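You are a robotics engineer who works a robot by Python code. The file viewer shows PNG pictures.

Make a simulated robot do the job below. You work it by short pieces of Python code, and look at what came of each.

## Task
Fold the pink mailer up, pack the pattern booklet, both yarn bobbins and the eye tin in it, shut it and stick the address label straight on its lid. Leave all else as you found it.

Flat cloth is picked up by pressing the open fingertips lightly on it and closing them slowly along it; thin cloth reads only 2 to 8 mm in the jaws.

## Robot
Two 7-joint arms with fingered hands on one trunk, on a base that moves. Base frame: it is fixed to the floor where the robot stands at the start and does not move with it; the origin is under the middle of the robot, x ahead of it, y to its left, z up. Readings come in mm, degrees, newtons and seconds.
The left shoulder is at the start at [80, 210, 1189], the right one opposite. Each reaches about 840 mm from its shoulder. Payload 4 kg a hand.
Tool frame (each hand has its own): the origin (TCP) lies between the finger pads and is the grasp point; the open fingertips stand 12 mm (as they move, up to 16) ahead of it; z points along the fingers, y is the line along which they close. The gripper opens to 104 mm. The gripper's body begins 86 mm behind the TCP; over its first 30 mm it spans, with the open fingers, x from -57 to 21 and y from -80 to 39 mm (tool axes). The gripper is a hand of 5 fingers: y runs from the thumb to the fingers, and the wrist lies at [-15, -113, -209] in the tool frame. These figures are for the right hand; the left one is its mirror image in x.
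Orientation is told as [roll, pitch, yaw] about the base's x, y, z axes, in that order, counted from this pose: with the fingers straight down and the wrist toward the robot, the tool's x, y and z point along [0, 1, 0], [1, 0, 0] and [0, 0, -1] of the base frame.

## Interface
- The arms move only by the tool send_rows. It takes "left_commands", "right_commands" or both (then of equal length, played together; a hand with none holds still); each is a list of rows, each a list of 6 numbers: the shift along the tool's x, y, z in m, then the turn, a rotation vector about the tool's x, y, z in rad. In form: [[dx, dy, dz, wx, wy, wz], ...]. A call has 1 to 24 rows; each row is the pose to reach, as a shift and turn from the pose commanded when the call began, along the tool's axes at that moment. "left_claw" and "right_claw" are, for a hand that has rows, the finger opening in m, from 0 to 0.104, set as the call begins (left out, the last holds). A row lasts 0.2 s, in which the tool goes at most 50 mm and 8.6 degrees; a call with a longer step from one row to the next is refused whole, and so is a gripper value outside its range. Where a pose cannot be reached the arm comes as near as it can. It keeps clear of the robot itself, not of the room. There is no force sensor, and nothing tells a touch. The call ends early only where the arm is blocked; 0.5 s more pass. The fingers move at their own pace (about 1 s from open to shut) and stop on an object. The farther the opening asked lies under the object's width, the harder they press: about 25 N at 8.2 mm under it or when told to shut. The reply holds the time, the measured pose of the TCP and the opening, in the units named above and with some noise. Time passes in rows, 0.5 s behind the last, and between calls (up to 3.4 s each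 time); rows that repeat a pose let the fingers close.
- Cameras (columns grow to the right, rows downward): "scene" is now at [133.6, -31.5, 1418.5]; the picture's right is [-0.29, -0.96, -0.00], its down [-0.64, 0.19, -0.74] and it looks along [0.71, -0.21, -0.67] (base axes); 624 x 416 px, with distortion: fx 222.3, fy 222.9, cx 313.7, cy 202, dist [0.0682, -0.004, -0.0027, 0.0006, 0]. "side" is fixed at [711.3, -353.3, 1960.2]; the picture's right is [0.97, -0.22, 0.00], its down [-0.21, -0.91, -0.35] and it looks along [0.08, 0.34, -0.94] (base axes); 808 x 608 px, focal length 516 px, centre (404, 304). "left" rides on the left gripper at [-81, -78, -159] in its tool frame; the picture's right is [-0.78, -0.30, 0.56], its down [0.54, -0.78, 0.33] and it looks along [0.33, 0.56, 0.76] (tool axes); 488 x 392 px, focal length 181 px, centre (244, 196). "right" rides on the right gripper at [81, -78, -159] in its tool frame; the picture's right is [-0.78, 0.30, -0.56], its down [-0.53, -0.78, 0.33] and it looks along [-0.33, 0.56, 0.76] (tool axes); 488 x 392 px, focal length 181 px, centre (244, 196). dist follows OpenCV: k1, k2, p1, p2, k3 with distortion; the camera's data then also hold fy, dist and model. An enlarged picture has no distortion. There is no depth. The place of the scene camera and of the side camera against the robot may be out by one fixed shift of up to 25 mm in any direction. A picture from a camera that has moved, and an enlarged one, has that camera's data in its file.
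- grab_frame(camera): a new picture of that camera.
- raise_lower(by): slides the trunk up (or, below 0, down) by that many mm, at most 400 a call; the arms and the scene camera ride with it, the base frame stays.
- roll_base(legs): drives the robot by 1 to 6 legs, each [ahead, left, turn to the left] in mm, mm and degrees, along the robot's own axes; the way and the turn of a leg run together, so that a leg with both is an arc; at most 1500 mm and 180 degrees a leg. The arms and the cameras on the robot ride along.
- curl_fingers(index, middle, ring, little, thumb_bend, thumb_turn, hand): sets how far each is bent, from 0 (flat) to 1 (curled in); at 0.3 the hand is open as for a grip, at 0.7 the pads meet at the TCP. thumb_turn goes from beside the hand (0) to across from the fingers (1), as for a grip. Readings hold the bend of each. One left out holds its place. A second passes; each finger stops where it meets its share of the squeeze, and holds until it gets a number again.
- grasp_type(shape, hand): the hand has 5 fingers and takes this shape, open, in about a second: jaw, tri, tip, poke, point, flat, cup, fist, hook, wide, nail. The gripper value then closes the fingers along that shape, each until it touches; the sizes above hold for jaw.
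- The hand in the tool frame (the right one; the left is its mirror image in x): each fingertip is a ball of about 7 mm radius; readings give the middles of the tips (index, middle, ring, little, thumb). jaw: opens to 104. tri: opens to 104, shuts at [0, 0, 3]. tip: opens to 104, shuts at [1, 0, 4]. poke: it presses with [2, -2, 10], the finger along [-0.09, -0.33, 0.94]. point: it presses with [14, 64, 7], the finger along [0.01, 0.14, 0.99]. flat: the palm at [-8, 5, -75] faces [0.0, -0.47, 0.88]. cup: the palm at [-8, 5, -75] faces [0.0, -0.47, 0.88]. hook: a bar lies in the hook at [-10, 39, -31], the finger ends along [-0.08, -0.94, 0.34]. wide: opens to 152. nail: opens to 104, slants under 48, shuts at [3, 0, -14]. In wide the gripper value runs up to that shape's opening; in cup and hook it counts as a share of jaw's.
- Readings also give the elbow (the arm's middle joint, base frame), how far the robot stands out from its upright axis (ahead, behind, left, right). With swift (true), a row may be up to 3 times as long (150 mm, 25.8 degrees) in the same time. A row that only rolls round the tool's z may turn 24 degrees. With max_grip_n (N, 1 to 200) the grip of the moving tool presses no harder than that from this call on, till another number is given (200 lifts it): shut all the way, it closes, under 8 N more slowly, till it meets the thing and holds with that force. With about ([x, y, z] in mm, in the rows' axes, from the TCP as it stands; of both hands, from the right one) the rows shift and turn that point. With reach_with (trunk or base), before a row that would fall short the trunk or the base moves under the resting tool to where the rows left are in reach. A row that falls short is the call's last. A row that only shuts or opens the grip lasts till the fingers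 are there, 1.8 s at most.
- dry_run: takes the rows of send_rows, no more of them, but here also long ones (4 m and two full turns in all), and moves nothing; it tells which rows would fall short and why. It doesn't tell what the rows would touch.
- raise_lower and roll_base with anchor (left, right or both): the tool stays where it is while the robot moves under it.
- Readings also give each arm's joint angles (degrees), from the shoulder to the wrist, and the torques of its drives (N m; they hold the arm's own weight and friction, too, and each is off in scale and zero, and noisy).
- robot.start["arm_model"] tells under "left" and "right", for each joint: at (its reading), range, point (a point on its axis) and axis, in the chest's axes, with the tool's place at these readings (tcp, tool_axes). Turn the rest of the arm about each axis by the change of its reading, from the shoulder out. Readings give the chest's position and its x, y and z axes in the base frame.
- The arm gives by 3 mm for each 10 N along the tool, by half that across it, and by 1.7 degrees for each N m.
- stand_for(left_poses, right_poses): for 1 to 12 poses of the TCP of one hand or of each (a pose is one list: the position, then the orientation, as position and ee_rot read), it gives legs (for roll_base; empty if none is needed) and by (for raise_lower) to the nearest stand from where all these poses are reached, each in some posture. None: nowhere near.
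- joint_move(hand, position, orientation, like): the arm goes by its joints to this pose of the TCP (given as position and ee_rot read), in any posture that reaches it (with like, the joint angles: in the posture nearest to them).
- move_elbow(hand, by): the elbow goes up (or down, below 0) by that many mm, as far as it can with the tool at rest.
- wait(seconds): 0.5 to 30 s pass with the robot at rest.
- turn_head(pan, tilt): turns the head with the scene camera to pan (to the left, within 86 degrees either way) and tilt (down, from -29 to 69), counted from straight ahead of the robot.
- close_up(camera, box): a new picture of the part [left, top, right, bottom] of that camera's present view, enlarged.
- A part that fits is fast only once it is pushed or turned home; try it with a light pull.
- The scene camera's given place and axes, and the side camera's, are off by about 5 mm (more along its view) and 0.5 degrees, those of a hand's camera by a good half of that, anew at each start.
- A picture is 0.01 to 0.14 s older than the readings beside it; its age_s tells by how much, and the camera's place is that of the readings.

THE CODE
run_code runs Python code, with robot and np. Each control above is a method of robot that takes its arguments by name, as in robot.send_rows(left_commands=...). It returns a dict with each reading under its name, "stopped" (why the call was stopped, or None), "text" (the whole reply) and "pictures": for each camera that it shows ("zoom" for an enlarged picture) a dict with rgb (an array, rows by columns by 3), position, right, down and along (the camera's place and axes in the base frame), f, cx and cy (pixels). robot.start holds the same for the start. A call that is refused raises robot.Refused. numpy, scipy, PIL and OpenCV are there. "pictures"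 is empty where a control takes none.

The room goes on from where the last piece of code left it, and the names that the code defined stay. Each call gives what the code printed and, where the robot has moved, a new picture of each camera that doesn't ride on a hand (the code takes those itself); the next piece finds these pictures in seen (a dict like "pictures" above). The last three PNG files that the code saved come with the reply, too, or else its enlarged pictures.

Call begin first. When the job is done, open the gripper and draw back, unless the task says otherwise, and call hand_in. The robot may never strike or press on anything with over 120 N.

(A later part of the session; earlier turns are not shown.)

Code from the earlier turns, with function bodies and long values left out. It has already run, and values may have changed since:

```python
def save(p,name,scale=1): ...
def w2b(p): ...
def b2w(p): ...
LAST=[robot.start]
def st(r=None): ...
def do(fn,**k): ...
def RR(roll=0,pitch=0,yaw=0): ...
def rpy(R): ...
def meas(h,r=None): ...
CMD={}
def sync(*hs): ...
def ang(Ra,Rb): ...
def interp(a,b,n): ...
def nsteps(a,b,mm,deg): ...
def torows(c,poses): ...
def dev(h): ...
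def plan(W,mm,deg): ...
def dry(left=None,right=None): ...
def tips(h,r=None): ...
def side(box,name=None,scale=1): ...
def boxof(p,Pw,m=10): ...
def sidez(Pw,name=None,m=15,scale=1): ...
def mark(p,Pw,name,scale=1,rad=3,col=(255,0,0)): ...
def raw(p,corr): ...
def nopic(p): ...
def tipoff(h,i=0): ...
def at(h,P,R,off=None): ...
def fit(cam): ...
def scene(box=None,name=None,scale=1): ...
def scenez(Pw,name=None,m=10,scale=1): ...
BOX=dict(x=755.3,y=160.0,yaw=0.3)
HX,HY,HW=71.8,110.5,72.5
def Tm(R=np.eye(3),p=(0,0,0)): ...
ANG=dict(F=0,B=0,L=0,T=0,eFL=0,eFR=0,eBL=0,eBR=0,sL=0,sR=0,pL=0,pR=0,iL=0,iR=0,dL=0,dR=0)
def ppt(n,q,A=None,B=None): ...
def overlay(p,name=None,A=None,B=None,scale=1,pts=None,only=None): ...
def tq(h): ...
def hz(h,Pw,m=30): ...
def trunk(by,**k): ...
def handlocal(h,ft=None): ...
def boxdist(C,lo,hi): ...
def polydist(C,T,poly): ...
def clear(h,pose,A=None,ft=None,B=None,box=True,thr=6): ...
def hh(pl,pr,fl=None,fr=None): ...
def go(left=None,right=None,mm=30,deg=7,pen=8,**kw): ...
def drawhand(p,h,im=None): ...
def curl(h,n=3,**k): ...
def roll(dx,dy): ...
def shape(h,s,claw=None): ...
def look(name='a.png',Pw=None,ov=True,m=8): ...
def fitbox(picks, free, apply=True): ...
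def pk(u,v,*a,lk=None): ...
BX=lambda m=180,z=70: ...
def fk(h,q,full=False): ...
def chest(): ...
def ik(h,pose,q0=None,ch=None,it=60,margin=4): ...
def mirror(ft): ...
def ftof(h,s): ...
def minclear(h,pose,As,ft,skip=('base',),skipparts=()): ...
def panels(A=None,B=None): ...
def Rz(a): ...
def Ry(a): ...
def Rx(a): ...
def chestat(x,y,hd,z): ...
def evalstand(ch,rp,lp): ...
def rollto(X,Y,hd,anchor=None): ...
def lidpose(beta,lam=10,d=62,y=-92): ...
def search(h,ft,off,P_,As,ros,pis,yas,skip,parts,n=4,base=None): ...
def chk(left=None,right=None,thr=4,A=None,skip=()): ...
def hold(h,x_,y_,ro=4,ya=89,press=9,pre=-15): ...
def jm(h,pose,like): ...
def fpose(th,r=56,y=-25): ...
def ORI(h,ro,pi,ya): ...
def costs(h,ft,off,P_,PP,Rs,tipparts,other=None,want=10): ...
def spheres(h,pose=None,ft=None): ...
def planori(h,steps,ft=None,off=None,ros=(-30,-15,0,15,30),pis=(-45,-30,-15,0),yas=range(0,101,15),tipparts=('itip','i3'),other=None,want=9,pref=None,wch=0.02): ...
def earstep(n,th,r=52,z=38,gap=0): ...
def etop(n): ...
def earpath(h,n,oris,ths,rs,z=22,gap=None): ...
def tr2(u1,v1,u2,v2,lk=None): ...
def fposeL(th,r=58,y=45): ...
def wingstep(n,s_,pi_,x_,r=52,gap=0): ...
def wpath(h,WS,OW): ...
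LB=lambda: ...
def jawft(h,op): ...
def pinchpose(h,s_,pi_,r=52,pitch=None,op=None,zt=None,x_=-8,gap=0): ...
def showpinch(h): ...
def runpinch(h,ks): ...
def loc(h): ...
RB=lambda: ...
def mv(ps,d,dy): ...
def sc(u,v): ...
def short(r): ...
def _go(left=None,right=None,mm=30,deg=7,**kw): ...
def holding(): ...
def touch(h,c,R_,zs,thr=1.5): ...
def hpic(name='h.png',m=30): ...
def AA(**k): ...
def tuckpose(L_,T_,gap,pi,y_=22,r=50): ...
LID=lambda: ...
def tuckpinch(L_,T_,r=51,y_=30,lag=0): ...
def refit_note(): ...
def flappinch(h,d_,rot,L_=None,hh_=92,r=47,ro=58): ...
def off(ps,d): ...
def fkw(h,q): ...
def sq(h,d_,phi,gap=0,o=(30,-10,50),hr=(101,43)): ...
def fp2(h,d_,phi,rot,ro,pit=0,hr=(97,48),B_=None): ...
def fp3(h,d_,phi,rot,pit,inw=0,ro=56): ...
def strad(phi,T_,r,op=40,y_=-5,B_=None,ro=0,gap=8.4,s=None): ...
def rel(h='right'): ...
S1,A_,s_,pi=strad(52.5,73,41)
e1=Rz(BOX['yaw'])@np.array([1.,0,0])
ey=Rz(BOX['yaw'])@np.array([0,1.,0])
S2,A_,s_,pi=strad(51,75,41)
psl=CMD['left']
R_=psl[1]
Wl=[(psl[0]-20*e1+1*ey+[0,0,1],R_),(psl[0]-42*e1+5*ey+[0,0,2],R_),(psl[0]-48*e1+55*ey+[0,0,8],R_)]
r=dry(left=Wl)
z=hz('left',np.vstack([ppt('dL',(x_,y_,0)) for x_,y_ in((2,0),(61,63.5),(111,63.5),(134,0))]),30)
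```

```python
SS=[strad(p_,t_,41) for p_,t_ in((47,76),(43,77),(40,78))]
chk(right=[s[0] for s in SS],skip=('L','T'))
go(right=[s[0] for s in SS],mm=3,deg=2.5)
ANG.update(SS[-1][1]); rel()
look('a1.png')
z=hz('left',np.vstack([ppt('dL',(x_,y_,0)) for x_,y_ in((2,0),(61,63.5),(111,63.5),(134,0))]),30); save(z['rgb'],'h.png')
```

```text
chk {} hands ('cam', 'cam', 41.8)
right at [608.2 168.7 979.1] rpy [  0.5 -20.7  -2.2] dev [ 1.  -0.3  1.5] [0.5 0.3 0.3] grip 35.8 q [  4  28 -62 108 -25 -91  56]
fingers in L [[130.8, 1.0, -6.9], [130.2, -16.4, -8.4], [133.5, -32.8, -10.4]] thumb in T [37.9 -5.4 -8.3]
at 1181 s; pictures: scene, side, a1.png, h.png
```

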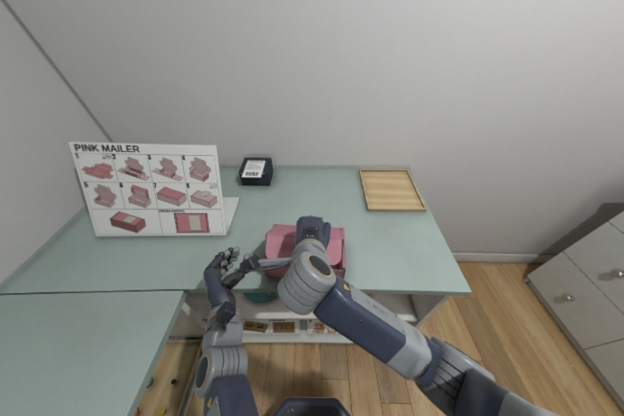

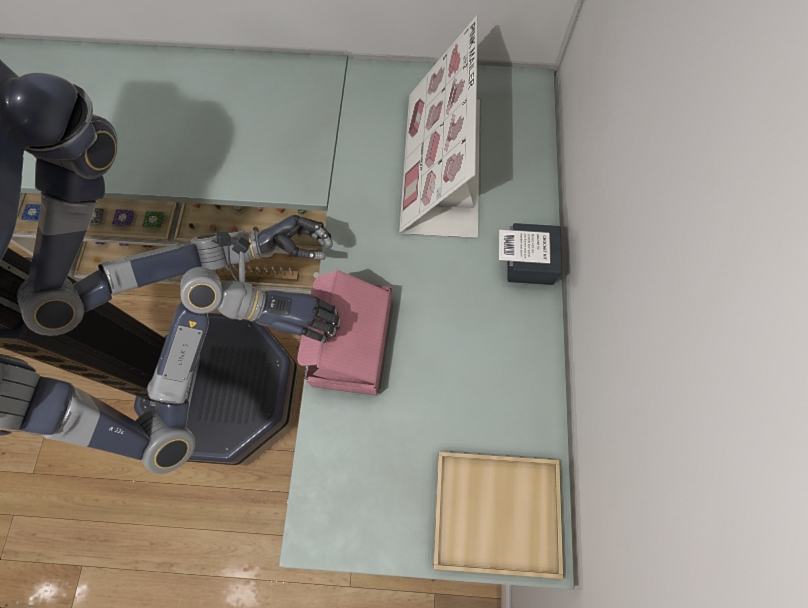

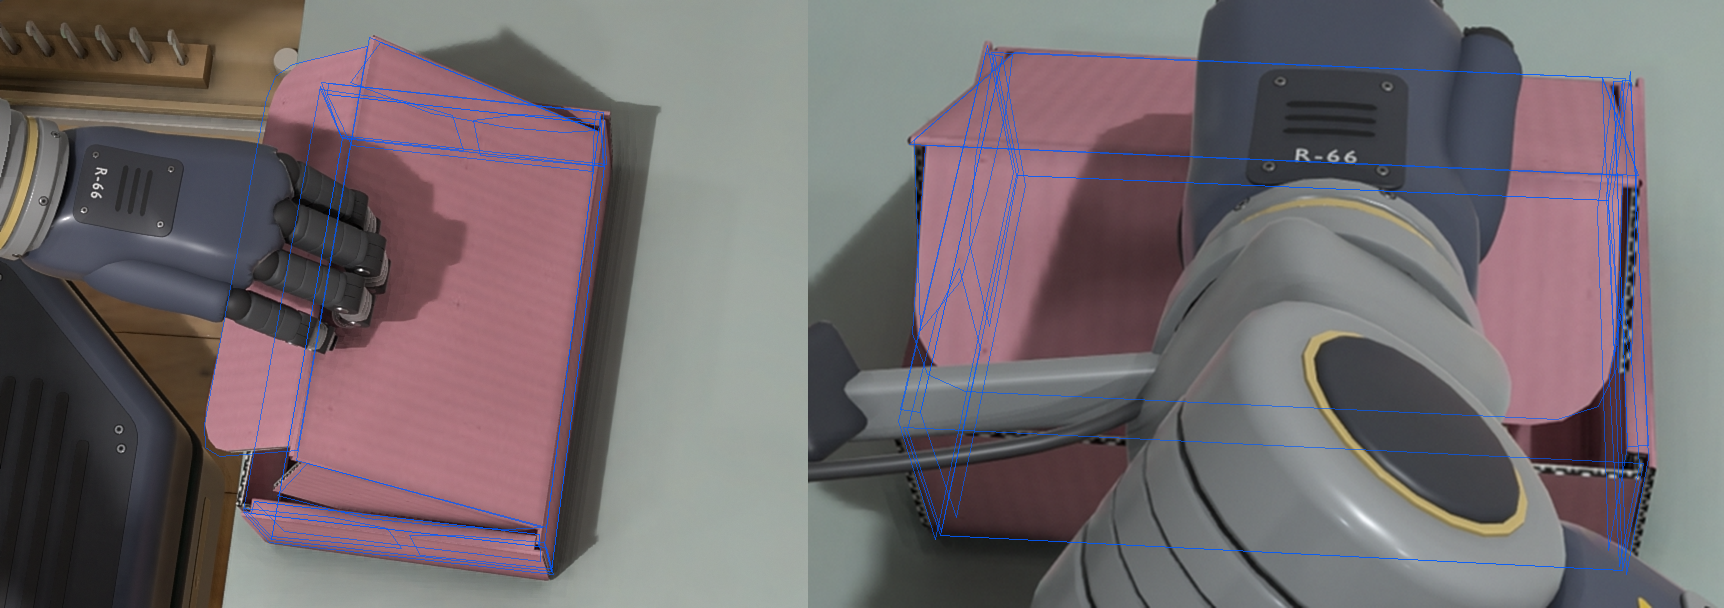

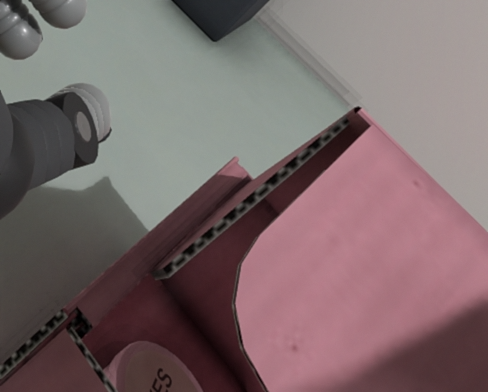

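```python
cp,cR=chest()
ftl=np.array(jawft('left',80))
def bstop(gap,z=58,y_=5,ya=93.5,ro=0,pi=0):
    R_=Rz(BOX['yaw'])@ORI('left',ro,pi,ya)
    m=(ftl[0]+ftl[4])/2
    return (ppt('base',(HX+1.5+7.3+gap,y_,z))-R_@m,R_)
for ya in(86,90,93.5):
  for ro in (0,5,10):
    p=bstop(0,ya=ya,ro=ro); q,e,an,el=ik('left',p,[0,20,20,100,0,-90,20])
    print(ya,ro,np.round(p[0]),np.round((p[0]+ftl@p[1].T-ppt('base',(0,0,0)))@Rz(BOX['yaw']),1)[[0,1,4]].tolist(),clear('left',p,ft=ftl,thr=8),hh(p,CMD['right']),np.round(q),round(e,1),np.round(el))
```

```text
86 0 [740. 173. 882.] [[80.9, -42.3, 57.4], [97.9, -41.6, 57.1], [80.3, 52.3, 58.6]] [('B', 't3', -1.7), ('L', 't3', -1.7)] ('cam', 'i1', 58.8) [ -7.  59.  -4.  31.  40. -83. -81.] 0.2 [ 455.  336. 1071.]
86 5 [740. 173. 882.] [[80.9, -42.3, 57.7], [97.8, -41.6, 55.9], [80.3, 52.3, 58.3]] [('B', 't3', -0.4), ('L', 't3', -0.4)] ('cam', 'i1', 68.1) [ -8.  65.  -2.  19.  40. -83. -83.] 0.2 [ 472.  332. 1100.]
86 10 [740. 173. 882.] [[80.8, -42.3, 57.9], [97.5, -41.6, 54.7], [80.4, 52.3, 58.1]] [('B', 'ttip', 0.1), ('L', 't3', 0.9)] ('cam', 'i1', 79.1) [ -8.  72.   8.   9.  31. -82. -84.] 17.7 [ 486.  324. 1131.]
90 0 [740. 173. 882.] [[77.6, -42.2, 57.4], [94.6, -42.7, 57.1], [83.6, 52.2, 58.6]] [('B', 'i2', -3.2), ('L', 'i2', -3.0)] ('cam', 'i1', 66.5) [ -7.  62.  -4.  26.  40. -84. -86.] 0.4 [ 462.  335. 1082.]
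90 5 [740. 173. 882.] [[77.6, -42.2, 57.7], [94.5, -42.7, 55.9], [83.6, 52.2, 58.3]] [('B', 'itip', -2.2), ('L', 'i2', -2.0)] ('cam', 'i1', 75.1) [ -8.  69.  -3.  11.  40. -83. -88.] 0.4 [ 481.  330. 1119.]
90 10 [740. 173. 882.] [[77.5, -42.2, 57.9], [94.2, -42.7, 54.7], [83.7, 52.2, 58.1]] [('B', 'itip', -2.2), ('L', 'i2', -0.8)] ('cam', 'i1', 85.5) [ -8.  73.   7.   9.  30. -85. -87.] 21.6 [ 487.  324. 1134.]
93.5 0 [740. 173. 882.] [[74.7, -41.9, 57.4], [91.7, -43.5, 57.1], [86.5, 51.9, 58.6]] [('B', 'i2', -5.9), ('L', 'i2', -5.6)] ('cam', 'i1', 73.1) [ -8.  64.  -4.  21.  41. -85. -90.] 0.1 [ 469.  333. 1094.]
93.5 5 [740. 173. 882.] [[74.7, -41.9, 57.7], [91.5, -43.5, 55.9], [86.5, 51.9, 58.3]] [('B', 'itip', -5.0), ('L', 'i2', -4.6)] ('cam', 'i1', 81.2) [ -9.  73.   7.   6.  31. -82. -93.] 17.3 [ 488.  322. 1139.]
93.5 10 [740. 173. 882.] [[74.7, -41.9, 57.9], [91.3, -43.4, 54.7], [86.5, 51.9, 58.1]] [('B', 'itip', -5.0), ('L', 'i2', -3.5)] ('cam', 'i1', 90.9) [ -8.  73.   6.   9.  31. -87. -89.] 24.0 [ 487.  323. 1136.]
at 1181 s; pictures: none, as the robot has not moved
```

```python
q0=np.array(LAST[0]['left_joint angles'])
Pm=(np.array([640,370,1010.]),ORI('left',10,-20,30)); qm,e,an,el=ik('left',Pm,[10,10,20,100,0,-70,-20]); print(np.round(qm),e,el)
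B1=bstop(14,z=125,ya=80,y_=50); q1,e,an,el=ik('left',B1,qm); print(np.round(q1),e,el)
for t in np.linspace(0,1,11):
    p,el=fkw('left',q0+(qm-q0)*t); print(np.round(p[0]),np.round(el),np.round(p[1][:,2],2),clear('left',p,thr=30),hh(p,CMD['right']))
for t in np.linspace(0,1,6):
    p,el=fkw('left',qm+(q1-qm)*t); print(np.round(p[0]),np.round(el),clear('left',p,ft=ftl,thr=30),hh(p,CMD['right']))
```

```text
[ 10.  26.  18. 103.  44. -96. -38.] 0.021362391276862947 [323.12 379.48 964.1 ]
[ -2.  62.  -4.  39.  39. -91. -74.] 0.5124065424082676 [ 464.42  357.72 1083.08]
[586. 339. 949.] [ 126.  138. 1066.] [ 0.92 -0.33 -0.23] [] ('cam', 'cam', 42.8)
[568. 411. 909.] [ 113.  170. 1036.] [ 0.89 -0.15 -0.42] [] ('cam', 'cam', 70.0)
[553. 478. 881.] [ 108.  206. 1009.] [ 0.81  0.01 -0.58] [] ('cam', 'cam', 102.4)
[543. 532. 863.] [112. 243. 986.] [ 0.7   0.11 -0.71] [('desk', 'rtip', 26.9)] ('cam', 'cam', 135.3)
[543. 567. 852.] [124. 280. 967.] [ 0.57  0.14 -0.81] [('table', 'ttip', 24.0), ('desk', 'ttip', 16.6)] ('cam', 'cam', 162.1)
[554. 581. 849.] [144. 313. 954.] [ 0.46  0.1  -0.88] [('table', 'ttip', 16.8), ('desk', 'ttip', 14.2)] ('cam', 'cam', 176.6)
[576. 571. 855.] [172. 341. 945.] [ 0.36  0.01 -0.93] [('table', 'ttip', 21.9), ('desk', 'ttip', 23.1)] ('cam', 'cam', 175.1)
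[603. 539. 874.] [206. 363. 942.] [ 0.28 -0.1  -0.96] [] ('cam', 'cam', 157.7)
[628. 490. 907.] [243. 377. 944.] [ 0.21 -0.19 -0.96] [] ('cam', 'cam', 130.0)
[642. 431. 954.] [283. 383. 951.] [ 0.19 -0.26 -0.95] [] ('cam', 'cam', 105.2)
[ 640.  370. 1010.] [323. 379. 964.] [ 0.2  -0.32 -0.93] [] ('cam', 'cam', 99.3)
[ 640.  370. 1010.] [323. 379. 964.] [] ('cam', 'cam', 99.3)
[678. 336. 997.] [357. 380. 980.] [] ('cam', 'cam', 95.8)
[709. 299. 984.] [ 388.  379. 1001.] [] ('cam', 'cam', 101.2)
[731. 265. 971.] [ 417.  374. 1025.] [] ('i2', 'itip', 111.0)
[746. 237. 960.] [ 443.  367. 1052.] [] ('i1', 'itip', 107.4)
[755. 218. 949.] [ 464.  358. 1083.] [] ('cam', 'palm', 103.5)
at 1181 s; pictures: none, as the robot has not moved
```

```python
Q=[q0+(qm-q0)*t+np.array([-8,22,0,4,0,0,0])*np.sin(np.pi*t) for t in np.linspace(0,1,11)]
ok=True
for q in Q:
    p,el=fkw('left',q); c=clear('left',p,thr=60); d=hh(p,CMD['right']); print(np.round(p[0]),np.round(el),c,d)
    if c and q is not Q[0]: ok=ok and min(x[2] for x in c)>35
    ok=ok and d[2]>35
print(ok)
```

```text
[586. 339. 949.] [ 126.  138. 1066.] [('F', 'ttip', 55.5), ('T', 't3', 41.5), ('eFL', 'ttip', 57.3), ('dL', 'ttip', 46.4), ('sL', 'ttip', 53.1), ('pL', 'ttip', 53.6), ('iL', 'ttip', 58.0)] ('cam', 'cam', 42.8)
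[586. 434. 944.] [ 116.  198. 1011.] [] ('cam', 'cam', 68.2)
[601. 514. 972.] [128. 262. 972.] [] ('cam', 'cam', 94.0)
[ 624.  567. 1012.] [157. 318. 950.] [] ('cam', 'cam', 121.1)
[ 649.  593. 1045.] [195. 360. 942.] [] ('cam', 'cam', 145.8)
[ 674.  592. 1062.] [233. 385. 943.] [] ('wrist', 'cam', 156.4)
[ 693.  568. 1060.] [266. 397. 948.] [] ('wrist', 'cam', 161.6)
[ 701.  527. 1047.] [291. 398. 954.] [] ('cam', 'cam', 151.9)
[ 695.  474. 1029.] [307. 394. 959.] [] ('cam', 'cam', 129.4)
[ 674.  420. 1015.] [317. 388. 962.] [] ('cam', 'cam', 106.9)
[ 640.  370. 1010.] [323. 379. 964.] [] ('cam', 'cam', 99.3)
True
at 1181 s; pictures: none, as the robot has not moved
```

```python
for i in (1,2,4,6,8,10):
    r=jm('left',fkw('left',Q[i])[0],Q[i])
    if r['stopped']: break
print(dev('right'),st())
look('a1.png')
```

```text
Traceback (most recent call last):
  File "code214", line 2, in <module>
    r=jm('left',fkw('left',Q[i])[0],Q[i])
  File "code66", line 3, in jm
    r=do('joint_move',hand=h,position=[float(v) for v in w2b(pose[0])],orientation=[float(v) for v in rpy(RW@pose[1])],like=[float(v) for v in like]);sync(h);print(h,r['stopped'],r[h+'_joint angles'],CMD[h][0]);return r
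  File "code8", line 9, in do
    r=getattr(robot,fn)(**k);
Refused: it found no way there; nothing moved
at 1181 s; pictures: scene, side
```

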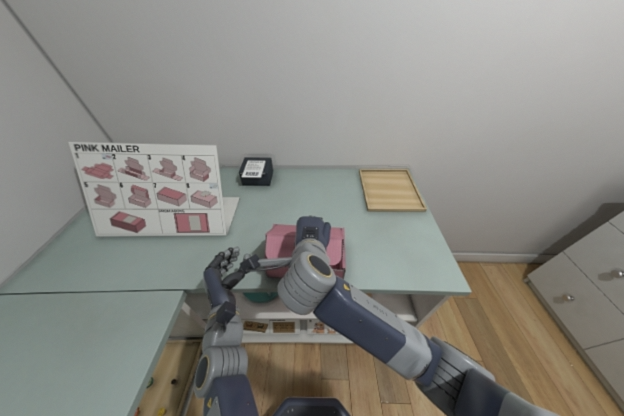

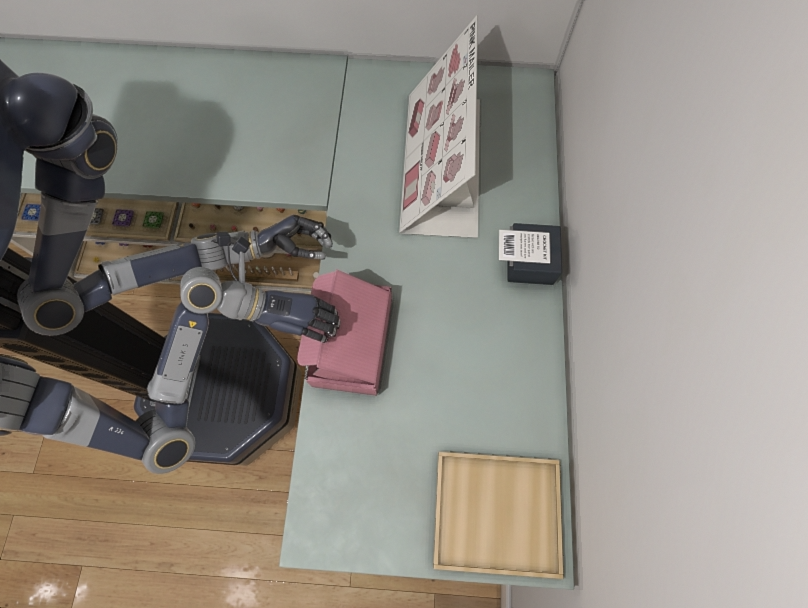

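```python
P1=[fkw('left',Q[i])[0] for i in(1,2)]
r=dry(left=P1)
if 'every row' in r['text']:
    go(left=P1,mm=20,deg=6)
print(np.round(Q[2]),dev('right'))
```

```text
every row is in reach
left fingertips at the last pose, as now bent (base frame): [[737.0, 321.0, 983.0], [734.0, 333.0, 972.0], [728.0, 347.0, 963.0], [716.0, 361.0, 960.0], [721.0, 305.0, 961.0]]
left at [599.2 515.2 971.6] rpy [-56.5 -37.   72.7] dev [-2.1  1.5 -0.4] [0.3 0.  0.4] grip 15.8 q [ 80 -29 -38 110 -90  15 114]
[ 55. -23. -25. 110. -52.   2.  84.] (array([1.28, 0.04, 1.28]), array([0.29, 0.17, 0.29]))
at 1183 s; pictures: scene, side
```

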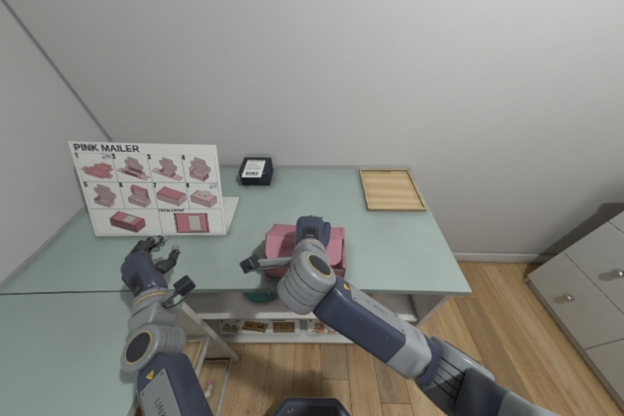

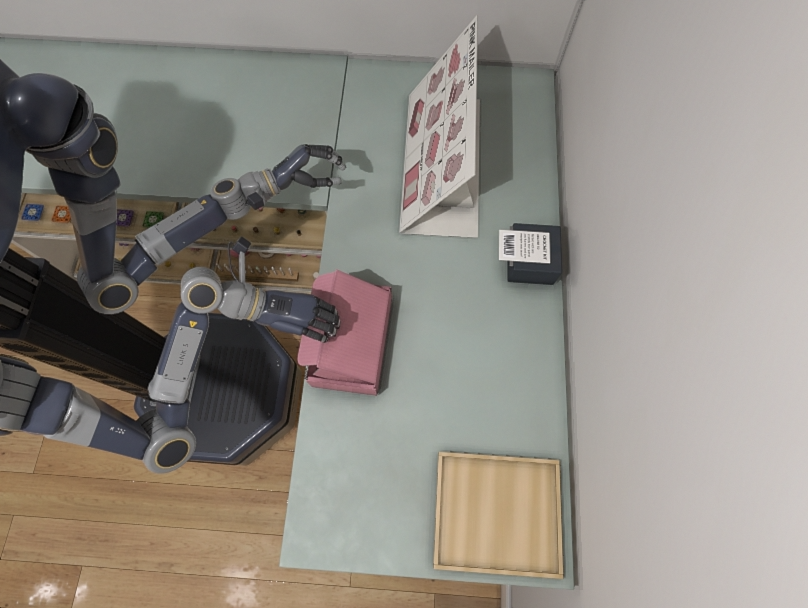

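```python
cp,cR=chest()
for i in (3,5,7,10):
    r=jm('left',fkw('left',Q[i])[0],Q[i])
    if r['stopped']: break
print(dev('right'),st())
look('a1.png')
```

```text
left None [44.2, -9.9, -16.8, 109.9, -41.5, -10.2, 71.3] [ 625.    567.11 1010.7 ]
left None [31.5, 9.3, -7.0, 109.8, -15.7, -34.7, 38.2] [ 675.63  590.64 1061.  ]
left None [22.8, 20.6, 1.3, 108.1, 8.7, -59.6, 7.4] [ 702.09  526.68 1046.9 ]
left None [10.6, 25.8, 16.9, 103.3, 44.5, -96.3, -37.9] [ 641.87  368.99 1009.  ]
left W [ 641.9  369.  1009. ] rot [-9.8, -20.0, -47.1] grip 15.8 q [10.6, 25.8, 16.9, 103.3, 44.5, -96.3, -37.9]
right W [609.2 168.5 978.5] rot [0.3, -20.8, -19.0] grip 39.6 q [4.0, 28.4, -61.4, 107.8, -24.7, -90.9, 56.1]
base [171.8, 111.8, -17.0] W [131.61 157.14] chest z 1242.5 stopped None t 1189.5
(array([ 1.97, -0.48,  0.88]), array([0.29, 0.17, 0.39])) None
at 1190 s; pictures: scene, side, a1.png
```

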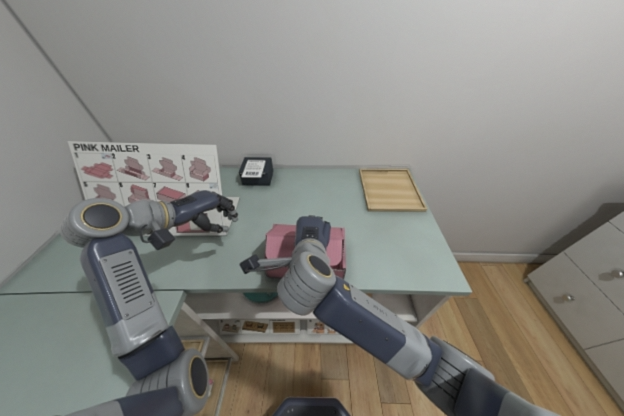

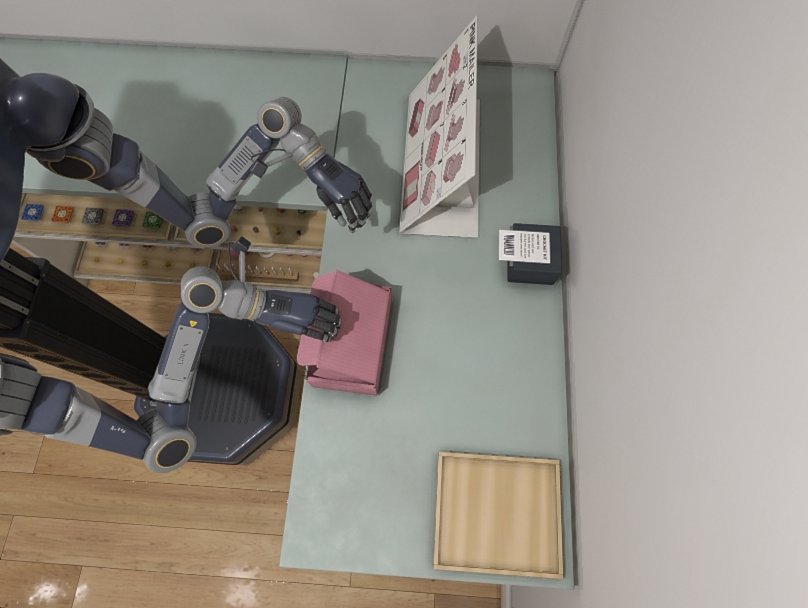

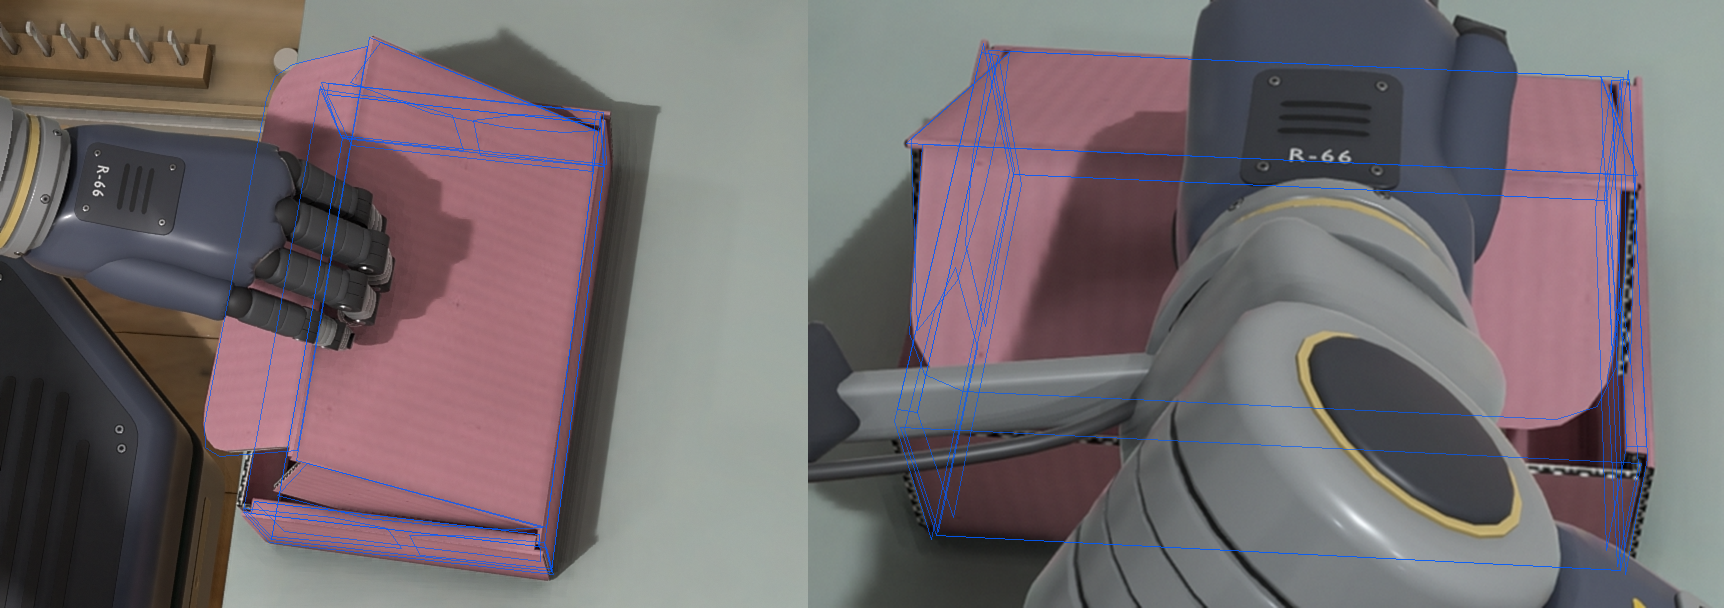

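```python
B1=bstop(12,z=130,ya=75,y_=60); B2=bstop(9,z=95,ya=87,y_=8); B3=bstop(7,z=56,ya=87,y_=3)
go(left=[CMD['left']]*2,left_claw=0.08,max_grip_n=200,quiet=True)
Wl=[(np.array([700,310,1000.]),ORI('left',5,-10,52)),B1,B2,B3]
w=chk(left=Wl); r=dry(left=Wl)
if 'every row' in r['text'] and not w:
    go(left=Wl[:2],mm=20,deg=6); go(left=Wl[2:],mm=10,deg=4)
print(np.round((tips('left')-ppt('base',(0,0,0)))@Rz(BOX['yaw']),1).tolist(),dev('right'))
look('a1.png')
z=hz('left',np.vstack([ppt('B',(HW,y_,0)) for y_ in(-110,110)]+[ppt('L',(100,0,0)),ppt('B',(0,0,-20))]),10); save(z['rgb'],'h.png')
```

```text
chk {} hands ('cam', 'i1', 60.8)
every row is in reach
left fingertips at the last pose, as now bent (base frame): [[744.0, -98.0, 878.0], [761.0, -103.0, 878.0], [777.0, -107.0, 881.0], [791.0, -114.0, 897.0], [777.0, -8.0, 879.0]]
left at [752.7 224.9 955.3] rpy [  0.    0.  -77.1] dev [-1.  -3.6  0.9] [-0.  -0.   0.2] grip 81.2 q [ -1  59  -4  46  38 -92 -68]
left at [743.9 170.4 881.6] rpy [ -0.4  -0.2 -89.2] dev [-2.6 -0.7  1.2] [-0.2  0.4  0.1] grip 81.2 q [ -7  61  -5  28  41 -83 -82]
[[84.5, -45.3, 56.6], [101.7, -44.6, 56.5], [118.4, -43.0, 59.9], [133.4, -44.3, 75.4], [85.1, 50.6, 56.9]] (array([ 1.78, -0.54,  0.88]), array([0.29, 0.17, 0.29]))
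at 1197 s; pictures: scene, side, a1.png, h.png
```

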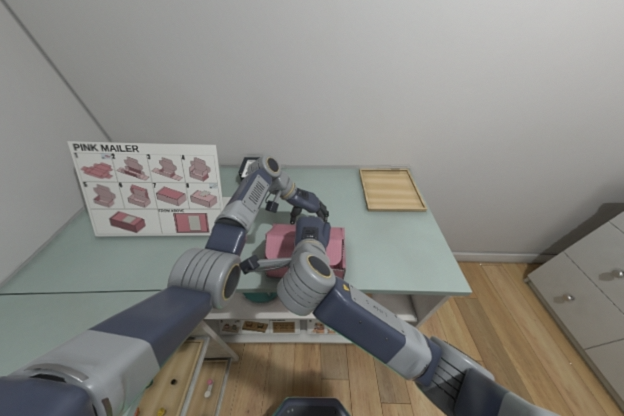

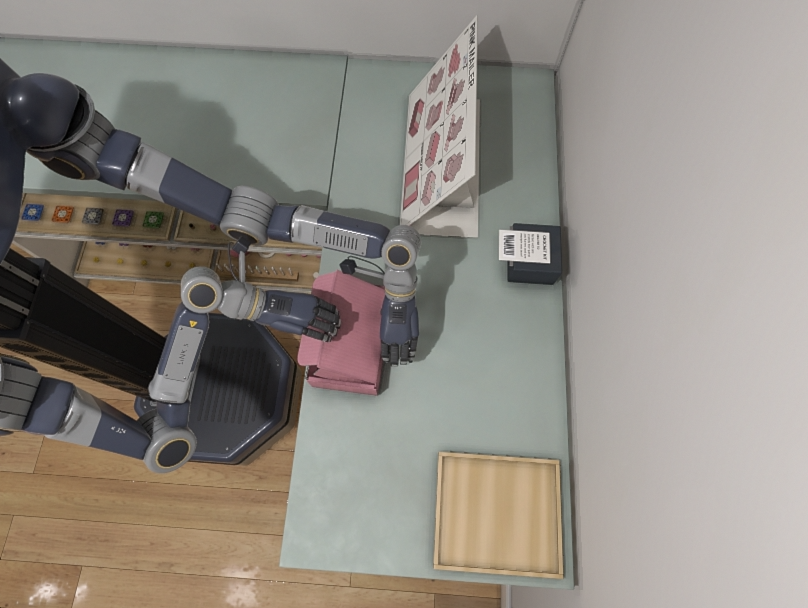

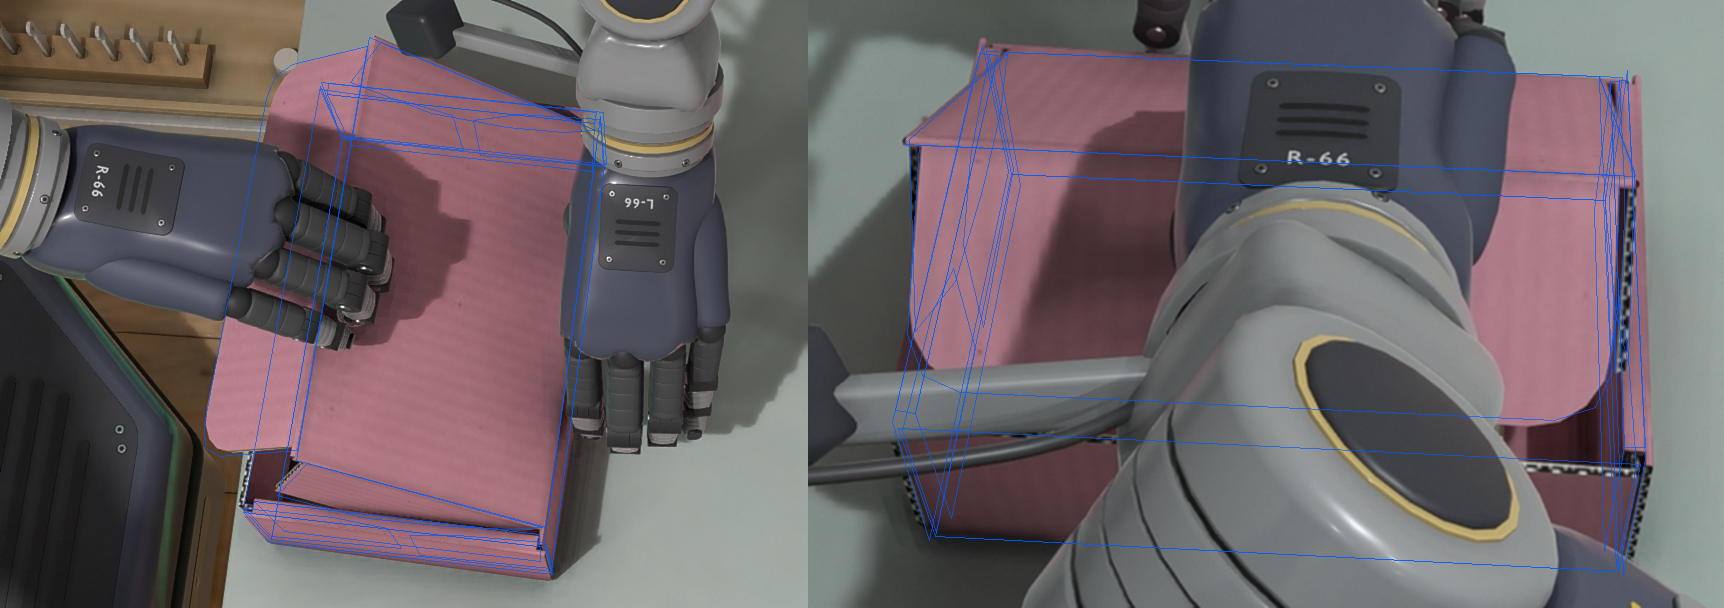

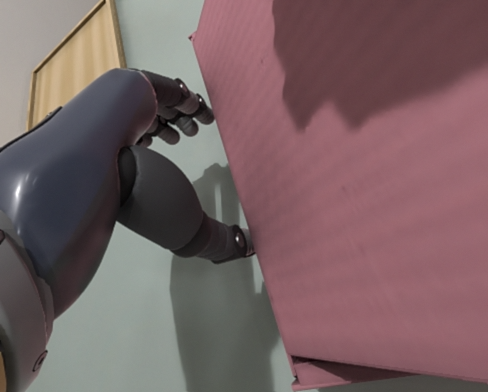

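```python
go(left=(CMD['left'][0]-2.5*e1,CMD['left'][1]),mm=3)
SS=[strad(p_,t_,r_) for p_,t_,r_ in((37,82,41),(34.5,88,41),(33,94,41))]
for s in SS: print(np.round(s[0][0]),round(s[2],1),round(s[3],1),clear('right',s[0],s[1],thr=5))
go(right=[s[0] for s in SS],mm=3,deg=2.5)
ANG.update(SS[-1][1]); rel(); print(dev('left'),LAST[0]['right_fingertips'])
look('a1.png')
def rcam(name='h.png',m=10,ov=True):
    z=hz('right',np.vstack([ppt('T',(r_,y_,0)) for r_ in(0,67) for y_ in(-100,100)]+[ppt('F',(-HW+25,y_,0)) for y_ in(-110,112)]),m); save(overlay(z,scale=2,only=['T','F','L']) if ov else z['rgb'],name); return z
z=rcam()
```

```text
left at [743.3 169.7 881.1] rpy [ -0.4  -0.1 -89.2] dev [-0.7 -1.5  0.7] [-0.1  0.4  0.1] grip 81.2 q [ -7  60  -5  29  41 -83 -82]
[604. 169. 970.] 11.7 -26.3 [('L', 'mtip', 0.7), ('T', 'ttip', -0.7)]
[603. 169. 962.] 13.4 -31.8 [('L', 'mtip', 0.7), ('T', 'ttip', -0.8)]
[603. 169. 956.] 15.9 -35.4 [('L', 'mtip', 0.7), ('T', 'ttip', -0.8)]
right at [603.7 167.9 956.1] rpy [ -0.3 -35.2  -2.2] dev [ 0.3 -1.2 -0.3] [-0.2  0.2 -0.1] grip 41.5 q [ 16  14 -76 105 -51 -74  65]
fingers in L [[124.3, 0.7, -8.9], [123.8, -17.5, -8.7], [128.5, -34.3, -11.0]] thumb in T [42.3 -5.9 -8.5]
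(array([-0.72, -1.53,  1.01]), array([-0.21,  0.4 ,  0.09])) [[6.8, 27.1, 3.4], [-11.4, 27.1, 4.0], [-28.2, 27.5, -1.2], [-42.9, 29.5, -12.0], [0.3, -28.8, 2.9]]
at 1200 s; pictures: scene, side, a1.png, h.png
```

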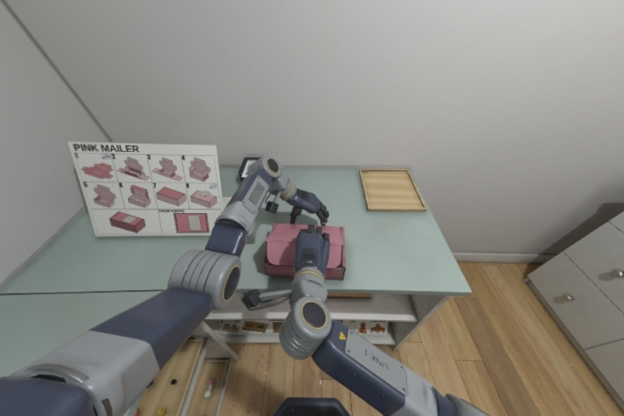

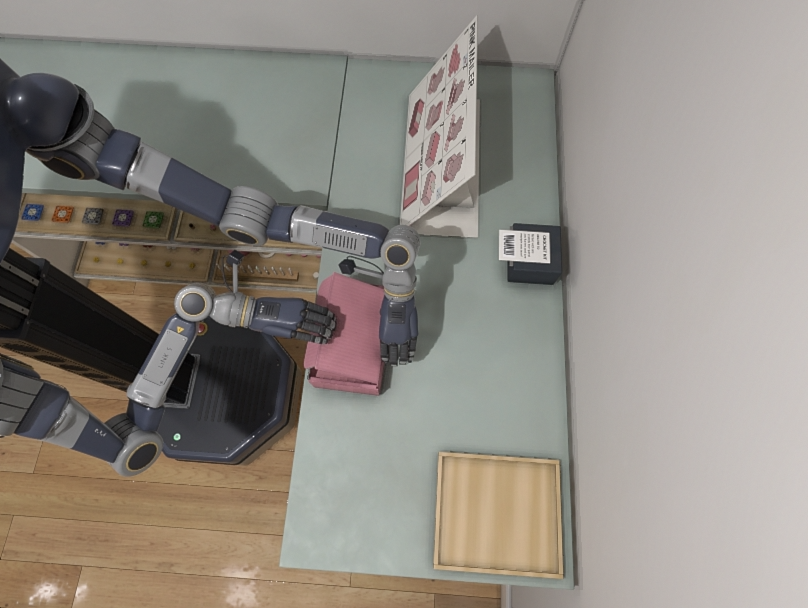

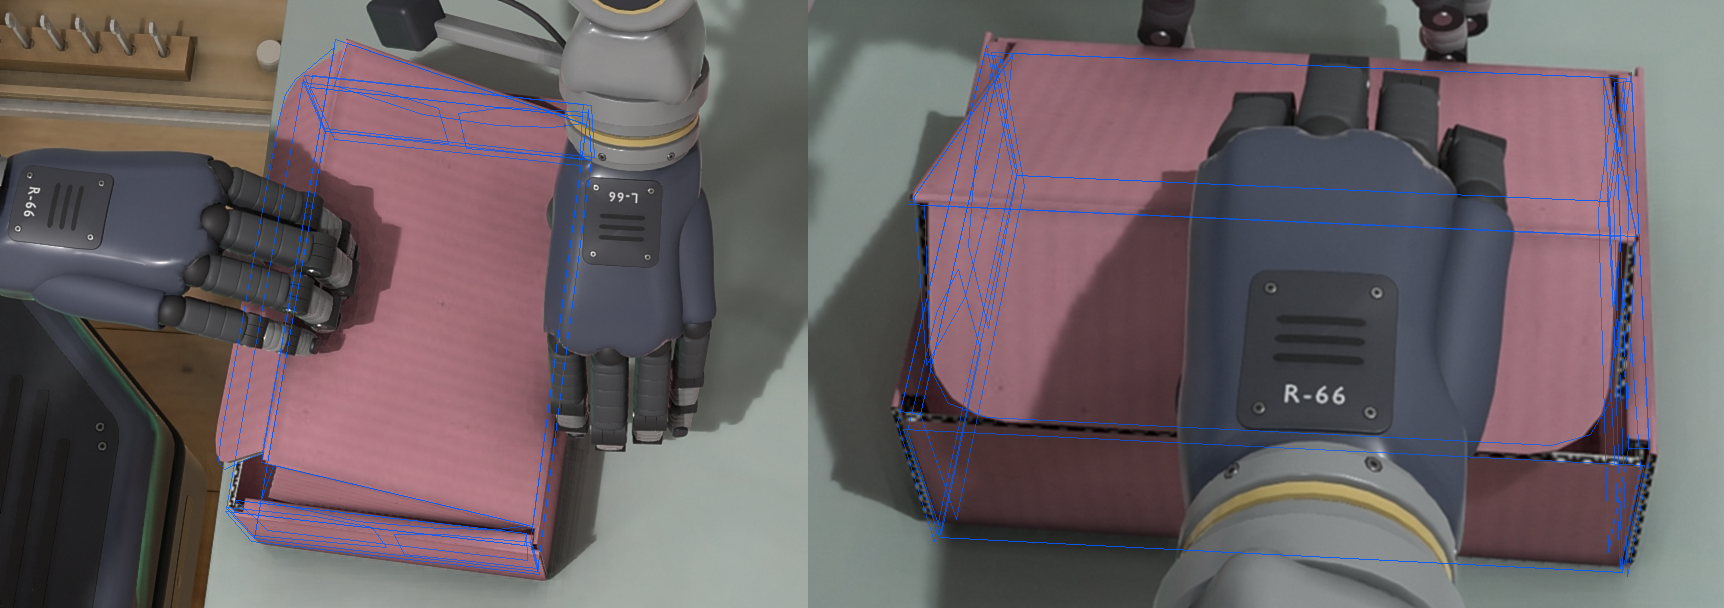

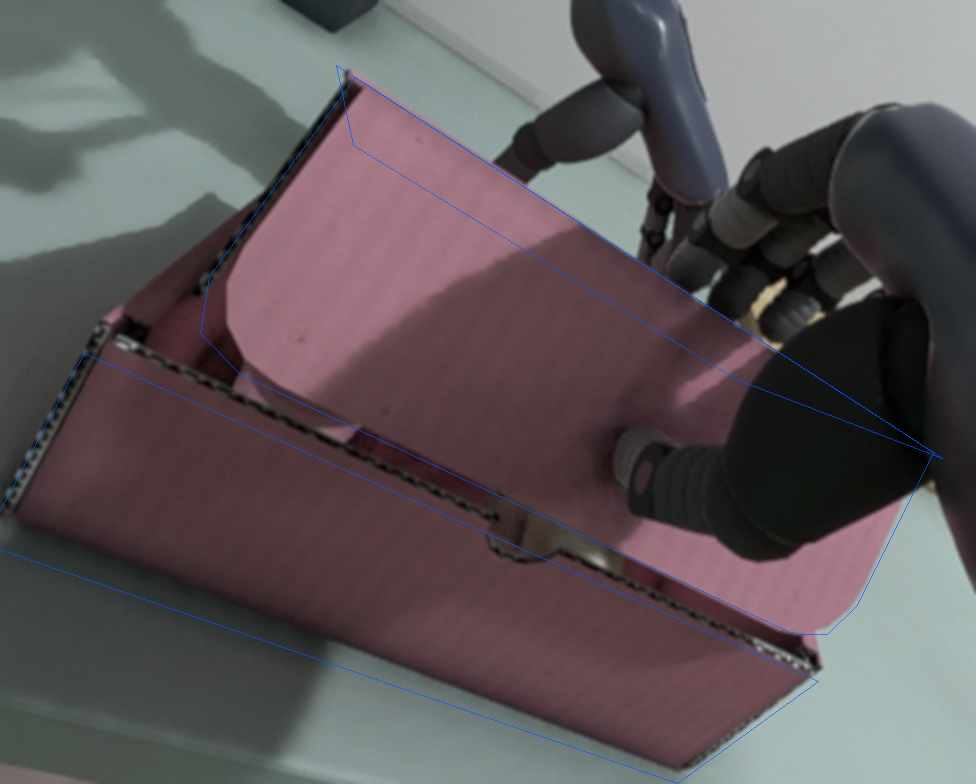

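```python
def hk(u,v,*a): return (z,np.array([u,v],float)/2,*a)
Ft=((-HW,-HY,0),(-HW,HY,0)); Te=((67,-82,0),(67,82,0)); Lr=((140,-102.5,-1),(140,102.5,-1))
picks=[pk(347,41,'L',(140,102.5,0)),pk(264,460,'L',(140,-102.5,0)),pk(536,527,'L',(0,-102.5,0)),pk(222,400,'T',*Te),pk(546,577,'base',(HX+1,-113.5,0)),
pk(913,198,'L',(140,102.5,0)),pk(1637,240,'L',(140,-102.5,0)),pk(1050,423,'F',*Ft),pk(1600,459,'F',*Ft),pk(1100,424,'T',*Te),pk(1520,451,'T',*Te),pk(1100,533,'base',(-HX-1.5,-HY,-1),(-HX-1.5,HY,-1)),pk(1550,561,'base',(-HX-1.5,-HY,-1),(-HX-1.5,HY,-1)),
hk(348,73,'L',(140,102.5,0)),hk(200,381,'F',*Ft),hk(700,615,'F',*Ft),hk(420,457,'T',*Te),hk(720,600,'T',*Te),hk(100,557,'base',(-HX-1.5,-HY,-1),(-HX-1.5,HY,-1)),hk(600,742,'base',(-HX-1.5,-HY,-1),(-HX-1.5,HY,-1))]
fitbox(picks,['x','y','yaw','L','T','B','F'],apply=False)
fitbox(picks,['x','y','yaw','L','T','B','F','pitch','z'],apply=False)
```

```text
{'x': 662.6, 'y': 171.3, 'yaw': -3.2, 'L': 54.9, 'T': 89.4, 'B': 92.8, 'F': 86.6} res mm [-0.9 -0.2  0.1  1.4  0.2  1.6 -0.2  1.4  2.3 -0.4 -0.8 -0.6 -1.  -0.8 -1.3 -0.1 -0.3 -1.2 -0.8 -2.4 -2.   0.6  1.1  0.3  1.1  0.9  1.6]
{'x': 660.2, 'y': 171.3, 'yaw': -3.0, 'L': 57.4, 'T': 89.1, 'B': 92.0, 'F': 84.5, 'pitch': 1.3, 'z': 824.1} res mm [-1.5 -0.2 -0.   1.5  0.8  1.3 -0.1 -0.8  1.7 -0.4 -0.6 -0.3 -1.1  0.3 -0.5 -0.  -0.5 -1.  -0.8 -2.2 -2.  -0.   0.2  0.3  0.9  0.3  0.6]
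at 1200 s; pictures: none, as the robot has not moved
```

```python
BOX.update(x=660.5,y=171.3,yaw=-3.0); ANG.update(B=92,F=86,L=56.5,T=89.3)
e1=Rz(BOX['yaw'])@np.array([1.,0,0]); ey=Rz(BOX['yaw'])@np.array([0,1.,0])
rel()
S,A_,s_,pi=strad(32,100,42); print(S[0],CMD['right'][0],s_,pi)
go(right=(S[0]+2*e1,S[1]),left=(CMD['left'][0]-7*e1,CMD['left'][1]),mm=2,deg=1.5)
ANG.update(A_); rel(); print(LAST[0]['right_fingertips'])
look('a1.png'); z=rcam()
```

```text
fingers in L [[126.1, 0.8, -10.9], [125.4, -17.4, -10.8], [129.9, -34.2, -13.4]] thumb in T [40.3 -6.4 -8.1]
[606.49 169.12 952.01] [603.39 169.1  956.42] 16.993232422270502 -40.28475032124192
left at [738.8 171.3 881.9] rpy [ -0.2  -0.3 -89. ] dev [ 1.8 -0.3  1.5] [-0.3  0.2  0.3] grip 80.4 q [ -7  59  -5  32  41 -84 -81]
right at [607.6 167.8 953.1] rpy [ -0.  -40.1  -2.9] dev [-0.9 -1.2  1.1] [0.  0.2 0.1] grip 40.3 q [ 19  11 -79 102 -60 -70  70]
fingers in L [[123.3, 0.6, -10.5], [122.7, -17.6, -10.3], [127.5, -34.5, -12.3]] thumb in T [40.6 -6.1 -8. ]
[[6.8, 27.1, 3.4], [-11.4, 27.1, 4.0], [-28.2, 27.5, -1.2], [-42.9, 29.5, -12.0], [0.2, -27.6, 2.6]]
at 1201 s; pictures: scene, side, a1.png, h.png
```

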